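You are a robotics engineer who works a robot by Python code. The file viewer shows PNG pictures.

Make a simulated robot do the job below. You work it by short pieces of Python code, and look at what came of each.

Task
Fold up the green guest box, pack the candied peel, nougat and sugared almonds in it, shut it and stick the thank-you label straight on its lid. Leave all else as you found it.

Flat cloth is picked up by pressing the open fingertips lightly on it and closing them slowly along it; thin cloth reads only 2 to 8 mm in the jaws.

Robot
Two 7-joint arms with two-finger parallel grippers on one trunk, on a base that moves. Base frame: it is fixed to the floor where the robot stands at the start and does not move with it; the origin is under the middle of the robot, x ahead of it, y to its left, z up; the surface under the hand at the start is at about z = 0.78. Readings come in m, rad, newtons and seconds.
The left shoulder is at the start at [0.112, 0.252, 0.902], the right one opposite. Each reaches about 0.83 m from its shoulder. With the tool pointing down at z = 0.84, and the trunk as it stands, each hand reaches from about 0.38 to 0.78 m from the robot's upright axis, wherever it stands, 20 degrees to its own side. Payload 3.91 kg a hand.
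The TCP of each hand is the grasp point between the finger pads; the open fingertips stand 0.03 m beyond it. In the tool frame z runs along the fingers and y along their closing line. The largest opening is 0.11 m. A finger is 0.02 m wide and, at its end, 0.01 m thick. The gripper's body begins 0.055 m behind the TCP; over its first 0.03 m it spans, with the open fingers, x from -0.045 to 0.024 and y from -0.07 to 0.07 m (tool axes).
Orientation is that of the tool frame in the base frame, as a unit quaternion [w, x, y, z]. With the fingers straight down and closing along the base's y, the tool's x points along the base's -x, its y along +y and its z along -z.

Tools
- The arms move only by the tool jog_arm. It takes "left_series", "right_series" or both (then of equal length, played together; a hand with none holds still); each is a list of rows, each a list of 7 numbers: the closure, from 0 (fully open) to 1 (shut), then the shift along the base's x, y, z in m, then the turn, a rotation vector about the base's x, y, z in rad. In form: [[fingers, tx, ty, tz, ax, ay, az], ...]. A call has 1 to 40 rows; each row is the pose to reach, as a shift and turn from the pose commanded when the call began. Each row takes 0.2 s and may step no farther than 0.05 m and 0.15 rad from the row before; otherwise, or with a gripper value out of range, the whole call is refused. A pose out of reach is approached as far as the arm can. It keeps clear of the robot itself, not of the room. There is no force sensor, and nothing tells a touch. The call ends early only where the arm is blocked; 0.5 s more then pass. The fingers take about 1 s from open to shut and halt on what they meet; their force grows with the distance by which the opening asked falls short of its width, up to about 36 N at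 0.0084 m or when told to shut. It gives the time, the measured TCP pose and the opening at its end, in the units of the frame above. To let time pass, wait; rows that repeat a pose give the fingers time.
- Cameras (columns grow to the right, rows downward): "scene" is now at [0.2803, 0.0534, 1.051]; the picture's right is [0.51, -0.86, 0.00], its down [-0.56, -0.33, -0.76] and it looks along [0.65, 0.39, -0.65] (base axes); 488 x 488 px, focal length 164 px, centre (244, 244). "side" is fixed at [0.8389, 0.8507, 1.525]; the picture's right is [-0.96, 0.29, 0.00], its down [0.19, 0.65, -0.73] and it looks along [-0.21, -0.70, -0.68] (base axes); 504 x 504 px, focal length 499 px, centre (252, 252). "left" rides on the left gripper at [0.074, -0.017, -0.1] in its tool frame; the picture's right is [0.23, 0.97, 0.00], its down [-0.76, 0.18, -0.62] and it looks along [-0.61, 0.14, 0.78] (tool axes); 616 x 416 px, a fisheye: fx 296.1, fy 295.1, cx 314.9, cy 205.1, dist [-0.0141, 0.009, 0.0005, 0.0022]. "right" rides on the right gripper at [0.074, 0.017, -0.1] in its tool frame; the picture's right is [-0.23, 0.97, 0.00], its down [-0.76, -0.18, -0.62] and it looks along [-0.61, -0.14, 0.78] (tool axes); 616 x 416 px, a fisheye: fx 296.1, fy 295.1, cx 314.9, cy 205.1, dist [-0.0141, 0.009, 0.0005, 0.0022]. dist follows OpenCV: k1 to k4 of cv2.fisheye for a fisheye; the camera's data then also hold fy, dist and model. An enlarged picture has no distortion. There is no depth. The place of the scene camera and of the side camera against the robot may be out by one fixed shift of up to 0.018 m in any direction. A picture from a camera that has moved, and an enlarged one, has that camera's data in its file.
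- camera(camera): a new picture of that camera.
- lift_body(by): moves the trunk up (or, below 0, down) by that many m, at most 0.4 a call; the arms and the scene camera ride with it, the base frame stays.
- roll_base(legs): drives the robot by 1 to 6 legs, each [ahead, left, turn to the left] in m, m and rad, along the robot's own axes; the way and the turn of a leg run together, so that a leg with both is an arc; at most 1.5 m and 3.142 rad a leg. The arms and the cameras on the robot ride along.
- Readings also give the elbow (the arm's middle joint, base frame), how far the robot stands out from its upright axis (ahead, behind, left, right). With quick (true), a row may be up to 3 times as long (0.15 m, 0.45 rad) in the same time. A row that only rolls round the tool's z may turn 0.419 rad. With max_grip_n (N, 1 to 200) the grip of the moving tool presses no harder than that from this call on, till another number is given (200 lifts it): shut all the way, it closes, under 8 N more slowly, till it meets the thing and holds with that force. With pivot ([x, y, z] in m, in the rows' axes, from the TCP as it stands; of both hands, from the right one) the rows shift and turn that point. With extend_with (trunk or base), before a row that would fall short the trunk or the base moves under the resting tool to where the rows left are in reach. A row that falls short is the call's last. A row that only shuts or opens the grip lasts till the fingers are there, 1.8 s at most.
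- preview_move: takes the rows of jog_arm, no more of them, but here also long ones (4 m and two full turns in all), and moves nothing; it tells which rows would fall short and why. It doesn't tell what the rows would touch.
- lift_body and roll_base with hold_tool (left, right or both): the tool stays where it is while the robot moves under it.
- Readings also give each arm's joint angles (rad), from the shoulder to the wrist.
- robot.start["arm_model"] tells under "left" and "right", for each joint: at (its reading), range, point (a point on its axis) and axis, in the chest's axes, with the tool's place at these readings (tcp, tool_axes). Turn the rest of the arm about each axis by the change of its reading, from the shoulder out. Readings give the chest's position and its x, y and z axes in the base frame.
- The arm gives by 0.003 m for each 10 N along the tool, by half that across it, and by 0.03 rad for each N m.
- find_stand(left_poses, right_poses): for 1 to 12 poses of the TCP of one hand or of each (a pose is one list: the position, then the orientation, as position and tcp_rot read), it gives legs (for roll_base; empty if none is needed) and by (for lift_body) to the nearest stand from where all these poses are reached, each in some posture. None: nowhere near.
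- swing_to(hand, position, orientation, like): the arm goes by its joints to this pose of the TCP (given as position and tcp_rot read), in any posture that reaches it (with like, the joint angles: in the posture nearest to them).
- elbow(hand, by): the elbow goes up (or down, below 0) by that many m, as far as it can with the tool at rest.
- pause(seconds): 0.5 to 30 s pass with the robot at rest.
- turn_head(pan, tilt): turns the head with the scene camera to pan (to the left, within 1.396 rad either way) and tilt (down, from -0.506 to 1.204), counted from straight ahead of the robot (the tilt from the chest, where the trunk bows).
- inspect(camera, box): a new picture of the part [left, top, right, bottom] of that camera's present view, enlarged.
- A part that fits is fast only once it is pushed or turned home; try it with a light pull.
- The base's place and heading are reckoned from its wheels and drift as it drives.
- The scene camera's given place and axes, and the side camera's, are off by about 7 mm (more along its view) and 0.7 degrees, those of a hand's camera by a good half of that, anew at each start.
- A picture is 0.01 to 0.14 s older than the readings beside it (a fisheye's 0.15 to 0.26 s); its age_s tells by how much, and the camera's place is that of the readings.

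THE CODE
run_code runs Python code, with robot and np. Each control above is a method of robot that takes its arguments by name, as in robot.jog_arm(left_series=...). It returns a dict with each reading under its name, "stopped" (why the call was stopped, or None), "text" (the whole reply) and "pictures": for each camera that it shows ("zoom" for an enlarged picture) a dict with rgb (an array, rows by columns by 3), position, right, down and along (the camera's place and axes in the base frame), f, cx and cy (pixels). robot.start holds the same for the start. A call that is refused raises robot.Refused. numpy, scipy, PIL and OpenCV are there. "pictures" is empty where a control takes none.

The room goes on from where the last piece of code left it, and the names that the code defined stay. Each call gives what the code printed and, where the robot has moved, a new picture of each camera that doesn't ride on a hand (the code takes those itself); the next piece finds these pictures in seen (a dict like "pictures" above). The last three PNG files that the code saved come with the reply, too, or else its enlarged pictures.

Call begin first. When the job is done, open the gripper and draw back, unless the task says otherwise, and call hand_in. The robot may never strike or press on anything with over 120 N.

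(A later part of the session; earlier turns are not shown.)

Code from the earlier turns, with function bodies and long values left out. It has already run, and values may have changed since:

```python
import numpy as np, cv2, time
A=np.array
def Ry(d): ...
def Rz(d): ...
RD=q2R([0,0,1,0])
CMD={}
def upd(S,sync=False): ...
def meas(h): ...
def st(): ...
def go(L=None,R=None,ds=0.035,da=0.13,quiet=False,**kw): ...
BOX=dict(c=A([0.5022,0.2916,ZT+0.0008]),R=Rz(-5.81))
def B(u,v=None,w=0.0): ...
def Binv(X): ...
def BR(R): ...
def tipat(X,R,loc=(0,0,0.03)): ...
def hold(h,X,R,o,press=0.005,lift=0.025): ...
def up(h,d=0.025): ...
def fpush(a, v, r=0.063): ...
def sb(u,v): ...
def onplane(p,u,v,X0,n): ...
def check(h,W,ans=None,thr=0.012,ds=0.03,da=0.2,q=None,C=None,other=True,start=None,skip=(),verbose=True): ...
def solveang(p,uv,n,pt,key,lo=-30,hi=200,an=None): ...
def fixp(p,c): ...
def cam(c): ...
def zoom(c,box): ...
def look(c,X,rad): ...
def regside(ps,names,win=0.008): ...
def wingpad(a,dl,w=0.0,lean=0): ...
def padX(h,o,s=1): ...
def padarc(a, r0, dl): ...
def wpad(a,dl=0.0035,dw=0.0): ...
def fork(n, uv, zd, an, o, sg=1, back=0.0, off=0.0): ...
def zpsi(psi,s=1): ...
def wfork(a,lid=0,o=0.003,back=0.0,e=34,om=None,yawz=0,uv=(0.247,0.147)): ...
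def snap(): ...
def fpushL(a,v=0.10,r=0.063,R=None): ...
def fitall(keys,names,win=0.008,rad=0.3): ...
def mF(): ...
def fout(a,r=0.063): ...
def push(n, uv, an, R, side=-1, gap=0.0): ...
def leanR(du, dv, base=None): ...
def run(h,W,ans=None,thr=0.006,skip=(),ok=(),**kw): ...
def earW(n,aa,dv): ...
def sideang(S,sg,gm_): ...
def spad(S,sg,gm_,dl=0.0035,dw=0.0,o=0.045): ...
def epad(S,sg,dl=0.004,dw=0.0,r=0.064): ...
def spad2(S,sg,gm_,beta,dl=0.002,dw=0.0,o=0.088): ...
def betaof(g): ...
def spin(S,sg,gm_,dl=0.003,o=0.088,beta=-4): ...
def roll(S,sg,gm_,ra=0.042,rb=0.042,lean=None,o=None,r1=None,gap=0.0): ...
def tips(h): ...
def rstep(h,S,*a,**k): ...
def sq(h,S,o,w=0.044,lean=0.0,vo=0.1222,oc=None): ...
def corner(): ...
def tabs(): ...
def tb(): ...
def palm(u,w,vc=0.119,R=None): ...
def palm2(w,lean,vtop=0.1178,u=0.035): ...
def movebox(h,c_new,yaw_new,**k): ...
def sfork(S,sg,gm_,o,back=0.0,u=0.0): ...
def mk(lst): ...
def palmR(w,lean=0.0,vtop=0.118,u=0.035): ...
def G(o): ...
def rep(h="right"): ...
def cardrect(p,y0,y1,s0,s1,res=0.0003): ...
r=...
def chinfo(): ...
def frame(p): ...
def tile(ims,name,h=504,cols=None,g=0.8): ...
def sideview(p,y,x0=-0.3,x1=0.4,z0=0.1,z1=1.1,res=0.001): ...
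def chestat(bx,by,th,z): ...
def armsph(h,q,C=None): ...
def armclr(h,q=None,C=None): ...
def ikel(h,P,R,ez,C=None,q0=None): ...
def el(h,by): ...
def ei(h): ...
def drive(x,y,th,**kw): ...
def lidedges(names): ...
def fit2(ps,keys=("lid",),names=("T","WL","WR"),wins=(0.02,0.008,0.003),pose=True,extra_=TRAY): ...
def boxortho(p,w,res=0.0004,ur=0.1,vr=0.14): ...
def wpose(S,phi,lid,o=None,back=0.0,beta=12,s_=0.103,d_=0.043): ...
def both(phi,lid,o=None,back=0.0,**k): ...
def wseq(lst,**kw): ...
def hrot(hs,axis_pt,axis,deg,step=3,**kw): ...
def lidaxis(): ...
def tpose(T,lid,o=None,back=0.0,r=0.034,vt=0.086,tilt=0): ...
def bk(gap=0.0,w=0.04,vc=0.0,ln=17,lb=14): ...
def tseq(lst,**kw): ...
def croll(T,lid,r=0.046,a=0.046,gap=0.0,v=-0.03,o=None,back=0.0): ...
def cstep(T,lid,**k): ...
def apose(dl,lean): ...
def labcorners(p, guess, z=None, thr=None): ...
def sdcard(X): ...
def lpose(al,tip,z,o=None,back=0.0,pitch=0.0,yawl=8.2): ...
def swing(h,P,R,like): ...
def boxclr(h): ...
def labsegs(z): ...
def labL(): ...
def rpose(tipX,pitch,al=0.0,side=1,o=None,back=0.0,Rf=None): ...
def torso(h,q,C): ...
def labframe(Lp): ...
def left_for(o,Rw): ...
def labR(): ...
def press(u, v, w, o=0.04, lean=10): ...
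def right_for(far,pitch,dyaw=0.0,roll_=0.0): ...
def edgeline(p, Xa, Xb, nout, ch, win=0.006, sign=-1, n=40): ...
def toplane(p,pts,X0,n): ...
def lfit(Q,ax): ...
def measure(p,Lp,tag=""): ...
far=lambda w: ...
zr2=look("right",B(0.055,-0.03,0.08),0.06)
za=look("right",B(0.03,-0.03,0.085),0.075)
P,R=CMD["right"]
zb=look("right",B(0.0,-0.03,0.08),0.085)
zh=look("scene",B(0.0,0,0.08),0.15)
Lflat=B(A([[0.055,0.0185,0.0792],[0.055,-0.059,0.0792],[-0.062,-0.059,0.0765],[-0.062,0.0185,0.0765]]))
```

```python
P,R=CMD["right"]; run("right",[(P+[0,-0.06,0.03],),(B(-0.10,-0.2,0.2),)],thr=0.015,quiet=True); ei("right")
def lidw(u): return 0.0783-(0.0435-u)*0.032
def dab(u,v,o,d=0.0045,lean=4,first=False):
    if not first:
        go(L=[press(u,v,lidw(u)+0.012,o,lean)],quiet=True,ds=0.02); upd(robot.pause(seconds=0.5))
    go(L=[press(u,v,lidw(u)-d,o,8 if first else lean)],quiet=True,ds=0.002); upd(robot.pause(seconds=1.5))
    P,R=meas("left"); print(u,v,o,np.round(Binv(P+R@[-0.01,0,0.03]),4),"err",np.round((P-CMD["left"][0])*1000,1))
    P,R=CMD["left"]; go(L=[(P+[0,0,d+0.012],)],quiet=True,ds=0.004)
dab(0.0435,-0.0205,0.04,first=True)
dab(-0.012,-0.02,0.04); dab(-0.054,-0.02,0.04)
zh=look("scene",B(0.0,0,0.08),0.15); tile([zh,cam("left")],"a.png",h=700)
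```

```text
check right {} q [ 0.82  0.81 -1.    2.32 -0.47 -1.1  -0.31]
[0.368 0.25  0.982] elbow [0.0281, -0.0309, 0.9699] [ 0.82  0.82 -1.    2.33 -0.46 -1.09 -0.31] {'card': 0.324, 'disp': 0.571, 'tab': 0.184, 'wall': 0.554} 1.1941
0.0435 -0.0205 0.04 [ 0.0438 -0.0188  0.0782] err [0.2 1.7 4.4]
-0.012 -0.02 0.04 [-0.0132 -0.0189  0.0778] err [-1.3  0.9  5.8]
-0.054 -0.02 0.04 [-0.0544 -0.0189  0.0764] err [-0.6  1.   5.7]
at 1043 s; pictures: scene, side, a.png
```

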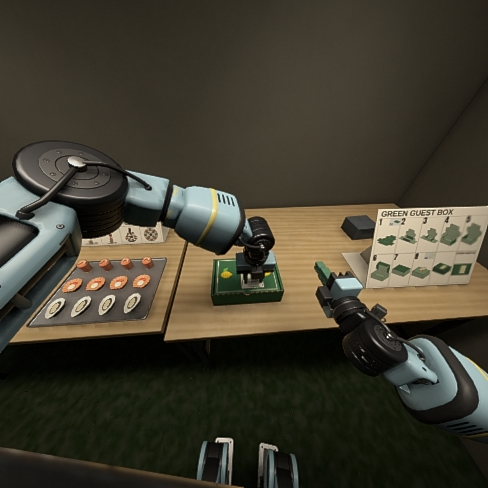

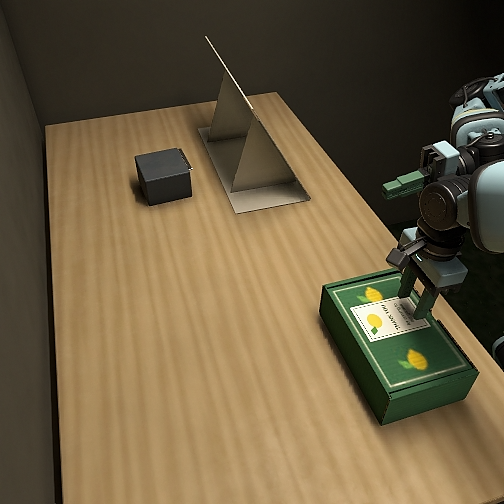

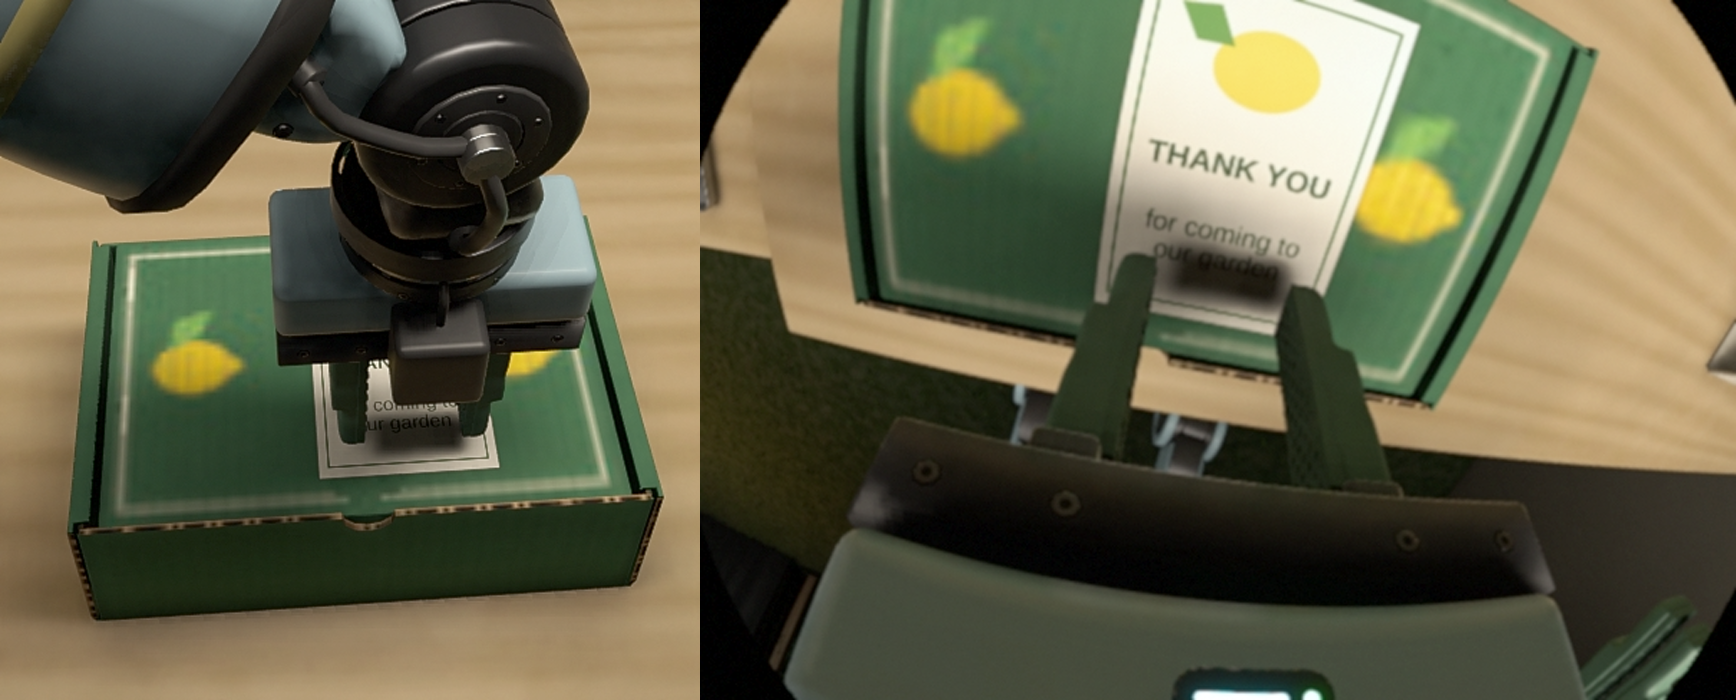

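```python
dab(-0.033,-0.0205,0.05); dab(0.010,-0.0205,0.05); dab(0.030,-0.0205,0.05)
go(L=[(None,None,G(0.002))],quiet=True); upd(robot.pause(seconds=0.6))
for u_ in (0.035,0.010,-0.012,-0.033,-0.054): dab(u_,-0.0205,0.002,d=0.005)
go(L=[press(0.0,-0.005,0.15,0.11,2),press(0.045,-0.005,0.19,0.11,2)],quiet=True); upd(robot.pause(seconds=1))
zl_=look("left",B(0,-0.005,0.08),0.135); zh=look("scene",B(0,0,0.08),0.15)
m0=measure(zl_,Lflat,"L"); h0=measure(zh,Lflat,"H")
tile([boxortho(zl_,0.078,0.0003),boxortho(zh,0.078,0.0003)],"a.png",h=660)
```

```text
-0.033 -0.0205 0.05 [-0.0336 -0.0185  0.0769] err [-0.7  1.9  5.5]
0.01 -0.0205 0.05 [ 0.0107 -0.0196  0.0786] err [0.5 0.9 5.8]
0.03 -0.0205 0.05 [ 0.0308 -0.0198  0.0795] err [0.7 0.6 6.1]
0.035 -0.0205 0.002 [ 0.0341 -0.0193  0.0794] err [-1.1  1.   6.4]
0.01 -0.0205 0.002 [ 0.0107 -0.0215  0.0785] err [ 0.6 -1.   6.3]
-0.012 -0.0205 0.002 [-0.0118 -0.0202  0.0775] err [0.  0.3 6.1]
-0.033 -0.0205 0.002 [-0.0323 -0.0198  0.0767] err [0.5 0.7 5.9]
-0.054 -0.0205 0.002 [-0.053  -0.0199  0.0754] err [0.8 0.6 5.3]
L lab_left offset mm 20.0 angle 0.35 n 40 sd 0.01
L lab_right offset mm -57.1 angle 0.34 n 40 sd 0.01
L lab_far offset mm 53.9 angle 0.41 n 40 sd 0.01
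L lab_near offset mm -61.3 angle 0.41 n 40 sd 0.02
L box_left offset mm 122.9 angle 0.28 n 28 sd 0.04
L box_right offset mm -121.5 angle 0.49 n 39 sd 0.57
H lab_left offset mm 19.4 angle 0.30 n 40 sd 0.04
H lab_right offset mm -57.4 angle 0.22 n 40 sd 0.04
H lab_far offset mm 53.9 angle 0.27 n 40 sd 0.07
H lab_near offset mm -61.8 angle 0.31 n 40 sd 0.07
H box_left offset mm 122.8 angle 0.10 n 40 sd 0.05
H box_right offset mm -121.9 angle 0.28 n 40 sd 0.03
at 1095 s; pictures: scene, side, a.png
```

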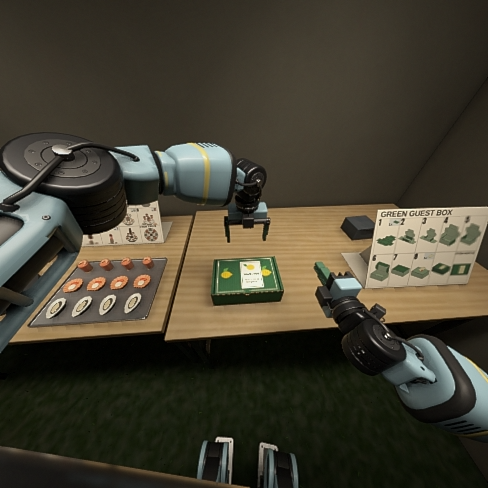

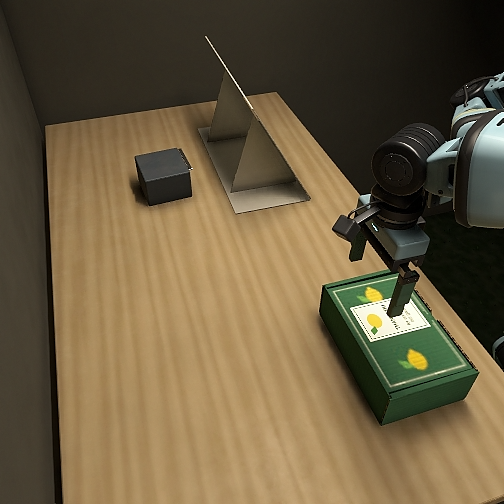

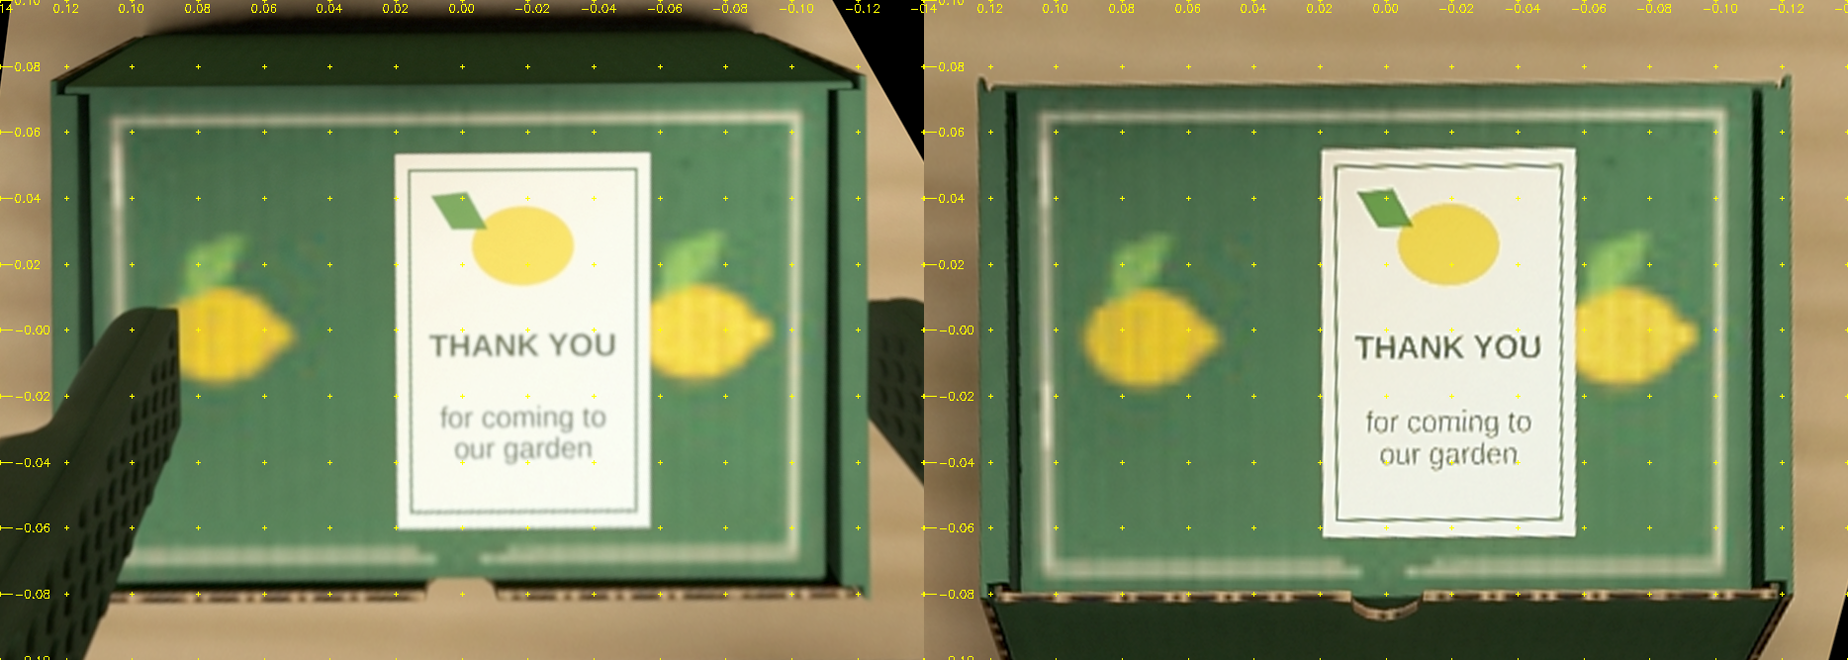

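```python
Rt_=BR(Ry(-15)@Rz(-90)@RD); print(np.round(Rt_,2))
sy=1 if (Rt_[:,1]@BOX["R"][:,0])>0 else -1
def rubp(v,w): return (tipat(B(-0.004,v,w),Rt_,(0,sy*0.055,0.03)),Rt_,0.0)
W=[(B(-0.03,0.0,0.2),BR(Ry(-8)@Rz(-135)@RD)),rubp(-0.02,0.15),rubp(-0.02,0.088)]
run("left",W,thr=0.012); upd(robot.pause(seconds=0.8))
def pe(): P,R=meas("left"); print(np.round(Binv(P+R@[0,sy*0.055,0.03]),4),np.round((P-CMD["left"][0])*1000,1))
pe()
for w_ in (0.080,0.0775,0.0762):
    go(L=[rubp(-0.02,w_)],ds=0.002,quiet=True); upd(robot.pause(seconds=0.6)); pe()
tile([look("scene",B(0,0,0.08),0.15),cam("left")],"a.png",h=650)
```

```text
[[-0.08  0.96  0.26]
 [ 1.    0.08  0.02]
 [-0.    0.26 -0.97]]
check left {'ik': (-0.2474, 2), 'jlim': (0.006, 1)} q [ 2.37 -0.14 -2.54  1.55 -1.07  0.66  2.97]
Traceback (most recent call last):
  File "code207", line 5, in <module>
    run("left",W,thr=0.012); upd(robot.pause(seconds=0.8))
    ~~~^^^^^^^^^^^^^^^^^^^^
RuntimeError: not run: {'ik': (-0.2474, 2)}
at 1095 s; pictures: none, as the robot has not moved
```

```python
Rt_=BR(Ry(-15)@Rz(90)@RD); sy=1 if (Rt_[:,1]@BOX["R"][:,0])>0 else -1
W=[(B(-0.03,0.0,0.2),BR(Ry(-8)@Rz(135)@RD)),rubp(-0.02,0.15),rubp(-0.02,0.088)]
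run("left",W,thr=0.012); upd(robot.pause(seconds=0.8))
def pe(): P,R=meas("left"); print(np.round(Binv(P+R@[0,sy*0.055,0.03]),4),np.round((P-CMD["left"][0])*1000,1))
pe()
for w_ in (0.080,0.0775,0.0762):
    go(L=[rubp(-0.02,w_)],ds=0.002,quiet=True); upd(robot.pause(seconds=0.6)); pe()
tile([look("scene",B(0,0,0.08),0.15),cam("left")],"a.png",h=650)
```

```text
check left {} q [ 2.14  0.1  -2.18  1.66 -1.7   1.01  0.21]
L [0.3882 0.4331 0.8848] err mm [-0.8  0.2  1.1] rot deg [ 0.1  0.2 -0. ] open 0.1095 q [ 2.15  0.09 -2.19  1.66 -1.69  1.    0.21]
R [0.3667 0.25   0.982 ] err mm [-1.6 -0.7  1. ] rot deg [-0.  -0.2  0.1] open 0.0041 q [ 0.82  0.82 -0.99  2.33 -0.46 -1.1  -0.31]
[-0.0048 -0.0196  0.0892] [-0.8  0.3  1.4]
[-0.0046 -0.0187  0.0819] [-0.6  1.2  2.1]
[-0.0044 -0.0196  0.0785] [-0.4  0.3  1.2]
[-0.0038 -0.0194  0.0774] [0.2 0.4 1.1]
at 1104 s; pictures: scene, side, a.png
```

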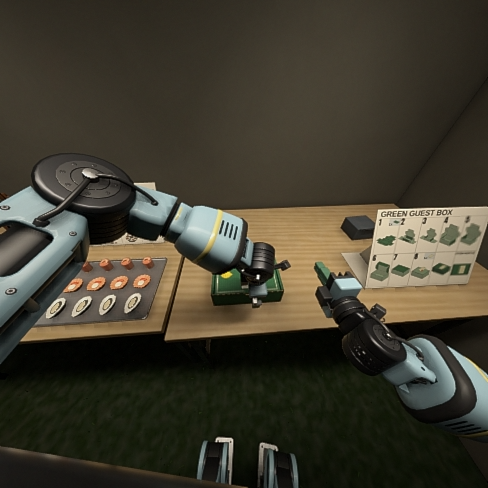

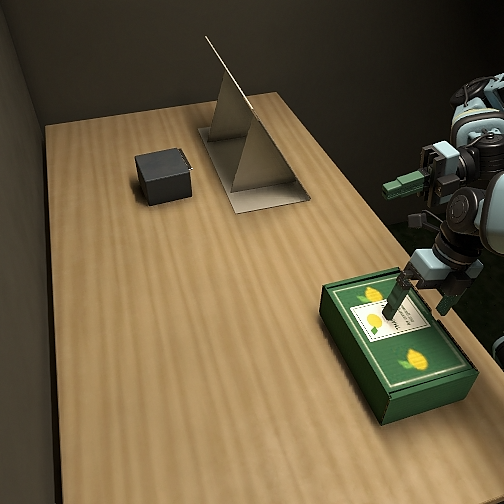

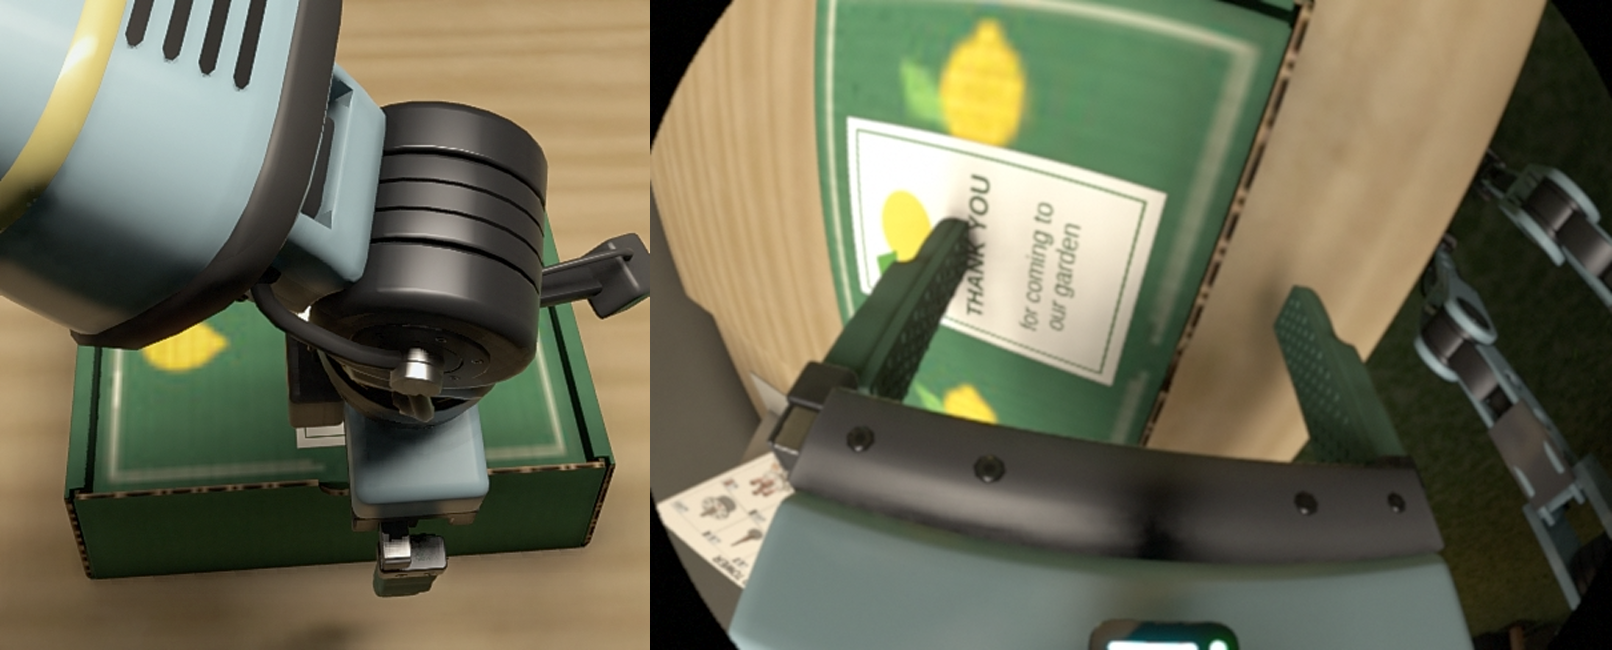

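```python
import inspect as _i
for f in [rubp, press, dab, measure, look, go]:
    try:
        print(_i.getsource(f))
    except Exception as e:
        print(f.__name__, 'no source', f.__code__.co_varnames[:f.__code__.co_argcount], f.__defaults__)
print(CMD)
try:
    st()
except Exception as e:
    print(e)
```

```text
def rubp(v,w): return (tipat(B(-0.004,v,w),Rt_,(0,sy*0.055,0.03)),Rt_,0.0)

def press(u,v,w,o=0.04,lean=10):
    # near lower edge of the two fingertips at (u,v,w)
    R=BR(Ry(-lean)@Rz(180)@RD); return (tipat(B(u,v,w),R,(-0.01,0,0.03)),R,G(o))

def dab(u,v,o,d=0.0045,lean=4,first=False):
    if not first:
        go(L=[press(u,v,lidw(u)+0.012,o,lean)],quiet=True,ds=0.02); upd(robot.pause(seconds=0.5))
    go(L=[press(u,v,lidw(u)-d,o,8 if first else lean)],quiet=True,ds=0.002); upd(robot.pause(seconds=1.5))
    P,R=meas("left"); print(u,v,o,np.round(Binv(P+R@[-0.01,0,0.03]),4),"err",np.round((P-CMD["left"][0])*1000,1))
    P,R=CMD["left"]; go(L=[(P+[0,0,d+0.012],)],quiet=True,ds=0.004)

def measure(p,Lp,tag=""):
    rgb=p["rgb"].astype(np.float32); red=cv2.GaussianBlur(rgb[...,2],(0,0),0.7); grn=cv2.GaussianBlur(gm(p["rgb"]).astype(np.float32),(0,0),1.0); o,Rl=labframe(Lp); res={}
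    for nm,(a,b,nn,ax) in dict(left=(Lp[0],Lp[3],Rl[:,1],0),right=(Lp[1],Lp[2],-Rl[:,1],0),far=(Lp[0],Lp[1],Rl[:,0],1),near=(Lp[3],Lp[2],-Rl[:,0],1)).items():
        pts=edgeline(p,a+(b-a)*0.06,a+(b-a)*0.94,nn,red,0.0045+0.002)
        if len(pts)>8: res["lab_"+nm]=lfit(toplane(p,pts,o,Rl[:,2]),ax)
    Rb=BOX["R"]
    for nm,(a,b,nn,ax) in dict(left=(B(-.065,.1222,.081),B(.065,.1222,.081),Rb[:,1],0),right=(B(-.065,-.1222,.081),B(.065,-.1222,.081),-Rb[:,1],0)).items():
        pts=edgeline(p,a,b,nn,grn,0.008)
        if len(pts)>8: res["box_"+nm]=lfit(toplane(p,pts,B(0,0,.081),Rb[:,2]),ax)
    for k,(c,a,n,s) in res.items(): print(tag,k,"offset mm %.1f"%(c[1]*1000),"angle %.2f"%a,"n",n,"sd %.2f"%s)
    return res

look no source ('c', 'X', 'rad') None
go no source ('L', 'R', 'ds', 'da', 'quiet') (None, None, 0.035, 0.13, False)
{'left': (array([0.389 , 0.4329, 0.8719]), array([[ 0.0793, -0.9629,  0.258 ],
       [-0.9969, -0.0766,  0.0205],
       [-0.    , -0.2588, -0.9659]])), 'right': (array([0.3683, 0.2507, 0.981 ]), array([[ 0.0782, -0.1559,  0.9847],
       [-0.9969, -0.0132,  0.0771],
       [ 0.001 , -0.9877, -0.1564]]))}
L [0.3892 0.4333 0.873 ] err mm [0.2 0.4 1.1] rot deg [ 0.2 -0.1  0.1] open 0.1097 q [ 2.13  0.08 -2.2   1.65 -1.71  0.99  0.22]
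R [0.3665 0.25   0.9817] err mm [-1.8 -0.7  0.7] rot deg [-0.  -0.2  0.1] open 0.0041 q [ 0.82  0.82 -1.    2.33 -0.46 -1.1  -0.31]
at 1104 s; pictures: none, as the robot has not moved
```

```python
go(L=[rubp(-0.02,0.0748)],ds=0.002,quiet=True); upd(robot.pause(seconds=0.7)); st()
go(L=[rubp(-0.024,0.0748)],ds=0.001,quiet=True); upd(robot.pause(seconds=0.7)); st()
go(L=[rubp(-0.024,0.09)],ds=0.004,quiet=True)
go(L=[rubp(-0.024,0.17)],ds=0.02,quiet=True); st()
```

```text
L [0.3892 0.4333 0.8726] err mm [0.2 0.4 2.1] rot deg [ 0.1 -0.4  0.1] open 0.1097 q [ 2.13  0.08 -2.2   1.65 -1.72  0.99  0.23]
R [0.3663 0.25   0.9817] err mm [-2.  -0.7  0.7] rot deg [-0.  -0.2  0.1] open 0.0041 q [ 0.82  0.82 -1.    2.33 -0.46 -1.1  -0.31]
L [0.3902 0.4305 0.8722] err mm [0.8 1.6 1.7] rot deg [ 0.2 -0.4  0.4] open 0.1098 q [ 2.13  0.08 -2.2   1.64 -1.72  0.99  0.23]
R [0.3663 0.2502 0.9818] err mm [-2.  -0.5  0.8] rot deg [-0.  -0.2  0.1] open 0.0041 q [ 0.82  0.82 -0.99  2.33 -0.46 -1.1  -0.31]
L [0.3889 0.429  0.9672] err mm [-0.5  0.1  1.5] rot deg [-0.  -0.  -0.1] open 0.1097 q [ 2.3   0.14 -2.09  1.72 -1.55  1.1   0.14]
R [0.3666 0.2502 0.9815] err mm [-1.7 -0.5  0.5] rot deg [-0.  -0.   0.1] open 0.0041 q [ 0.82  0.82 -0.99  2.33 -0.46 -1.1  -0.32]
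at 1109 s; pictures: scene, side
```

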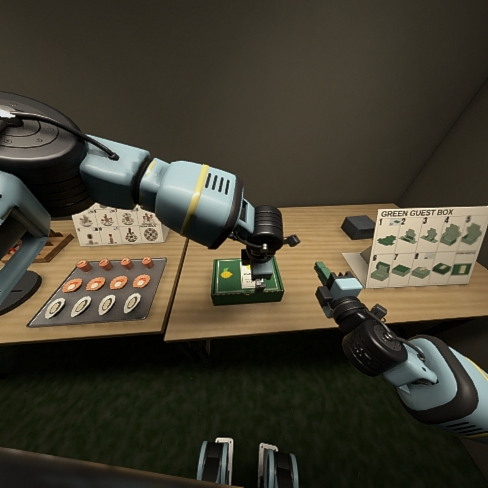

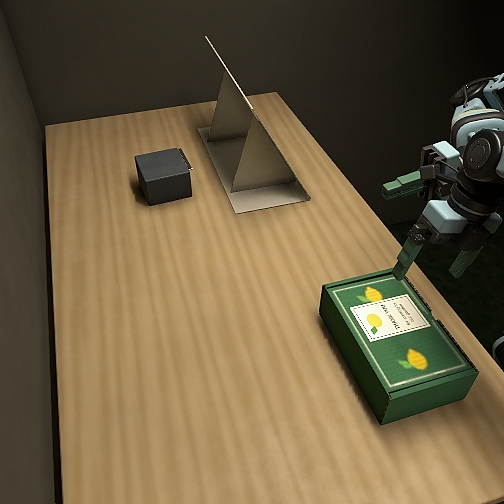

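```python
go(L=[rubp(0.03,0.28)],ds=0.025,quiet=True); st()
p=look("scene",B(0,0,0.08),0.15)
res=measure(p,Lflat)
from PIL import Image
Image.fromarray(p["rgb"]).save("a.png")
p2=look("side",B(0,0,0.05),0.16)
Image.fromarray(p2["rgb"]).save("b.png")
```

```text
L [0.3862 0.4827 1.076 ] err mm [ 1.1 -0.1  0.3] rot deg [-0.  -0.  -0.1] open 0.1097 q [ 2.47  0.34 -2.    1.84 -1.4   1.23 -0.  ]
R [0.3665 0.2502 0.9815] err mm [-1.8 -0.5  0.5] rot deg [-0.  -0.   0.1] open 0.0041 q [ 0.81  0.81 -1.    2.31 -0.47 -1.09 -0.3 ]
 lab_left offset mm 18.9 angle 0.31 n 25 sd 0.04
 lab_right offset mm -57.9 angle 0.20 n 40 sd 0.04
 lab_far offset mm 53.9 angle 0.27 n 36 sd 0.09
 lab_near offset mm -61.7 angle 0.30 n 40 sd 0.06
 box_left offset mm 122.2 angle 0.17 n 39 sd 0.07
 box_right offset mm -122.4 angle 0.27 n 40 sd 0.04
at 1110 s; pictures: scene, side, a.png, b.png
```

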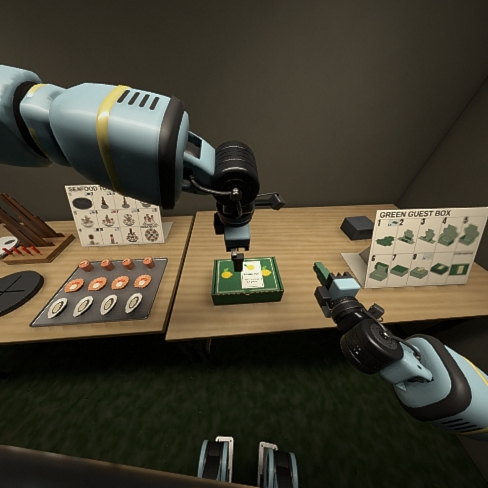

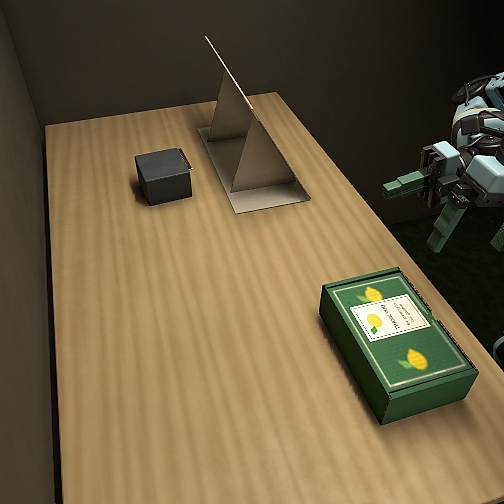

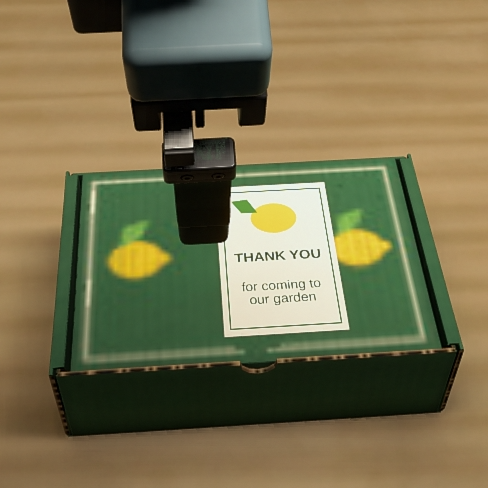

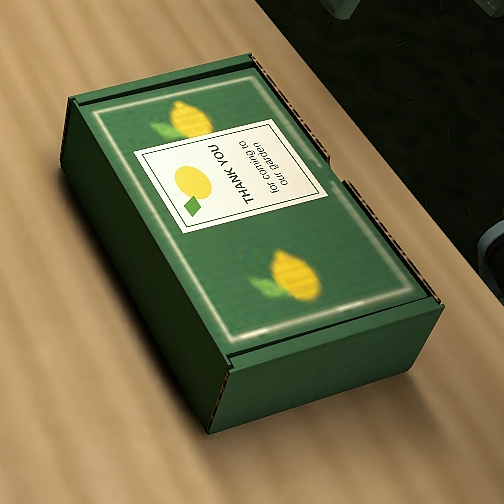

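```python
PL,RL=CMD["left"]; PR,RR=CMD["right"]
go(L=[(PL+[-0.03,0.06,0.03],RL,0.0)],R=[(PR+[-0.05,-0.02,0.03],RR,0.0)],ds=0.02,quiet=True)
upd(robot.pause(seconds=1.5)); st()
r=robot.roll_base(legs=[[-0.12,0,0]]); print(r["text"][:900]); upd(r)
upd(robot.pause(seconds=5))
p=look("scene",B(0,0,0.06),0.16)
Image.fromarray(p["rgb"]).save("a.png")
```

```text
!! None ['right hand out of reach, approached as far as the arm can: row 4 (row 4: joint 4 at its end (1 is at the shoulder); short by 0.007 m and 0.0 rad)']
L [0.3555 0.543  1.1065] err mm [0. 0. 0.] rot deg [0. 0. 0.] open 0.1097 q [ 2.62  0.53 -2.    2.04 -1.35  1.27 -0.02]
R [0.3238 0.2321 1.0091] err mm [0. 0. 0.] rot deg [0. 0. 0.] open 0.1103 q [ 0.77  0.93 -0.96  2.52 -0.44 -1.17 -0.31]
Traceback (most recent call last):
  File "code212", line 2, in <module>
    go(L=[(PL+[-0.03,0.06,0.03],RL,0.0)],R=[(PR+[-0.05,-0.02,0.03],RR,0.0)],ds=0.02,quiet=True)
    ~~^^^^^^^^^^^^^^^^^^^^^^^^^^^^^^^^^^^^^^^^^^^^^^^^^^^^^^^^^^^^^^^^^^^^^^^^^^^^^^^^^^^^^^^^^
RuntimeError: move fell short
at 1111 s; pictures: scene, side
```

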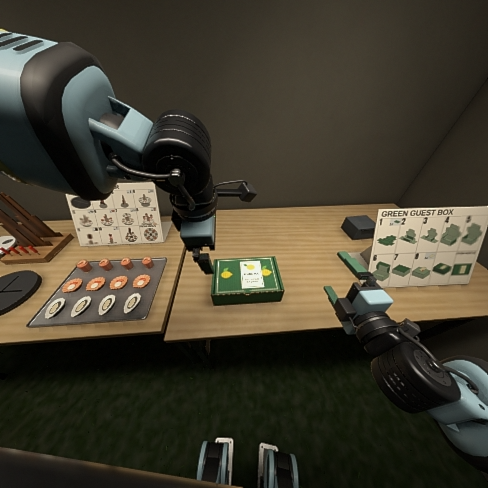

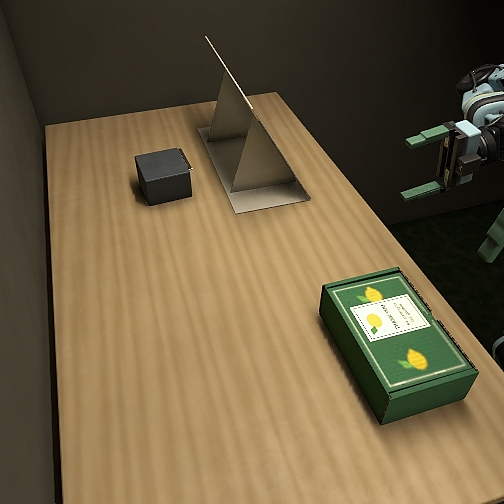

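```python
upd(robot.pause(seconds=8))
p=look("scene",B(0,0,0.06),0.16)
Image.fromarray(p["rgb"]).save("a.png")
res=measure(p,Lflat)
r=robot.inspect(camera="scene",box=[372,195,488,311]); Image.fromarray(r["pictures"]["zoom"]["rgb"]).resize((976,976),Image.LANCZOS).save("b.png")
p2=look("side",B(0,0,0.05),0.16)
Image.fromarray(p2["rgb"]).save("c.png")
```

```text
lab_left offset mm 19.0 angle 0.30 n 40 sd 0.06
 lab_right offset mm -57.9 angle 0.21 n 40 sd 0.05
 lab_far offset mm 54.0 angle 0.26 n 40 sd 0.09
 lab_near offset mm -61.8 angle 0.29 n 40 sd 0.07
 box_left offset mm 122.3 angle 0.15 n 31 sd 0.08
 box_right offset mm -122.4 angle 0.28 n 39 sd 0.04
at 1119 s; pictures: scene, side, a.png, b.png, c.png
```

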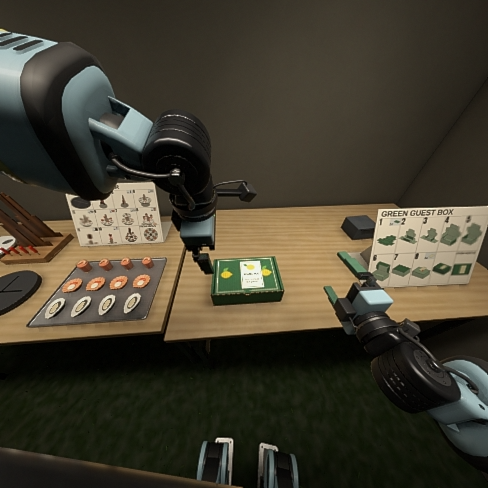

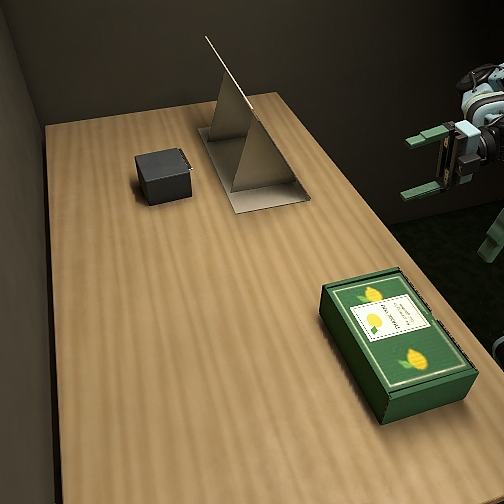

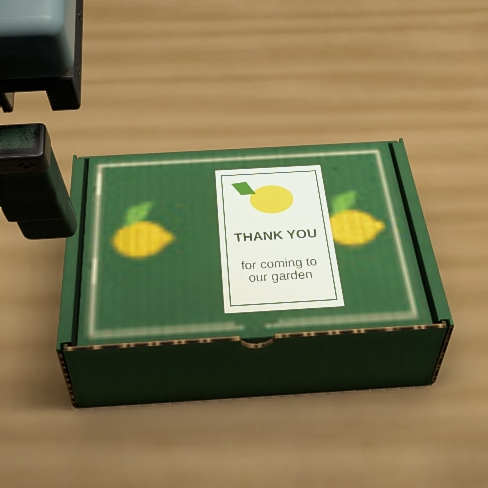

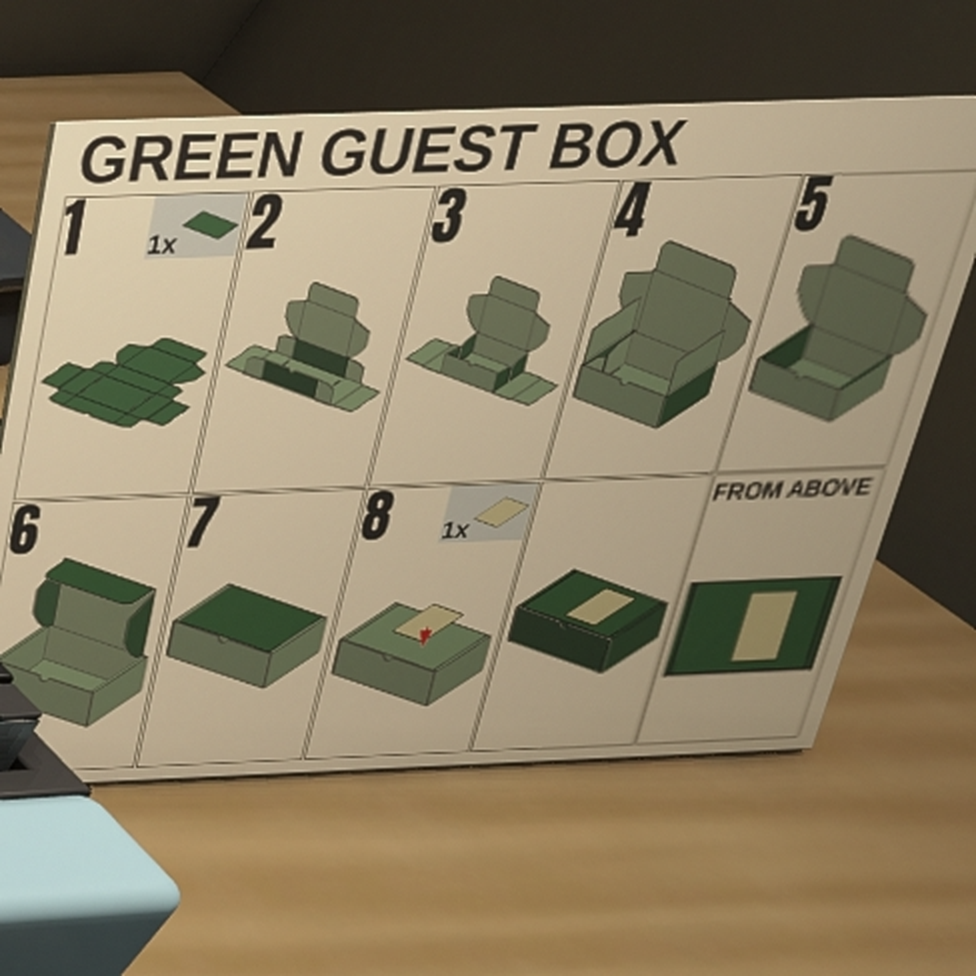

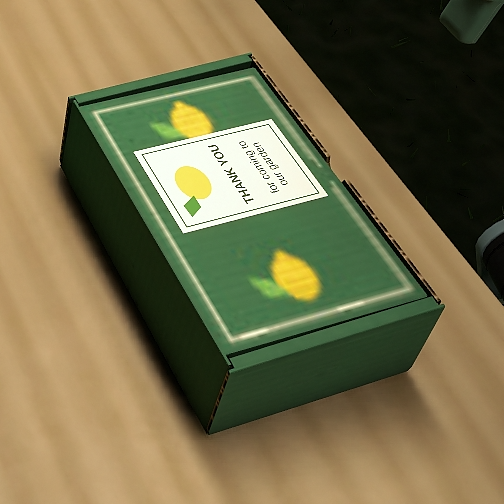

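Request:
hand_in()

```text
Handed in.
```

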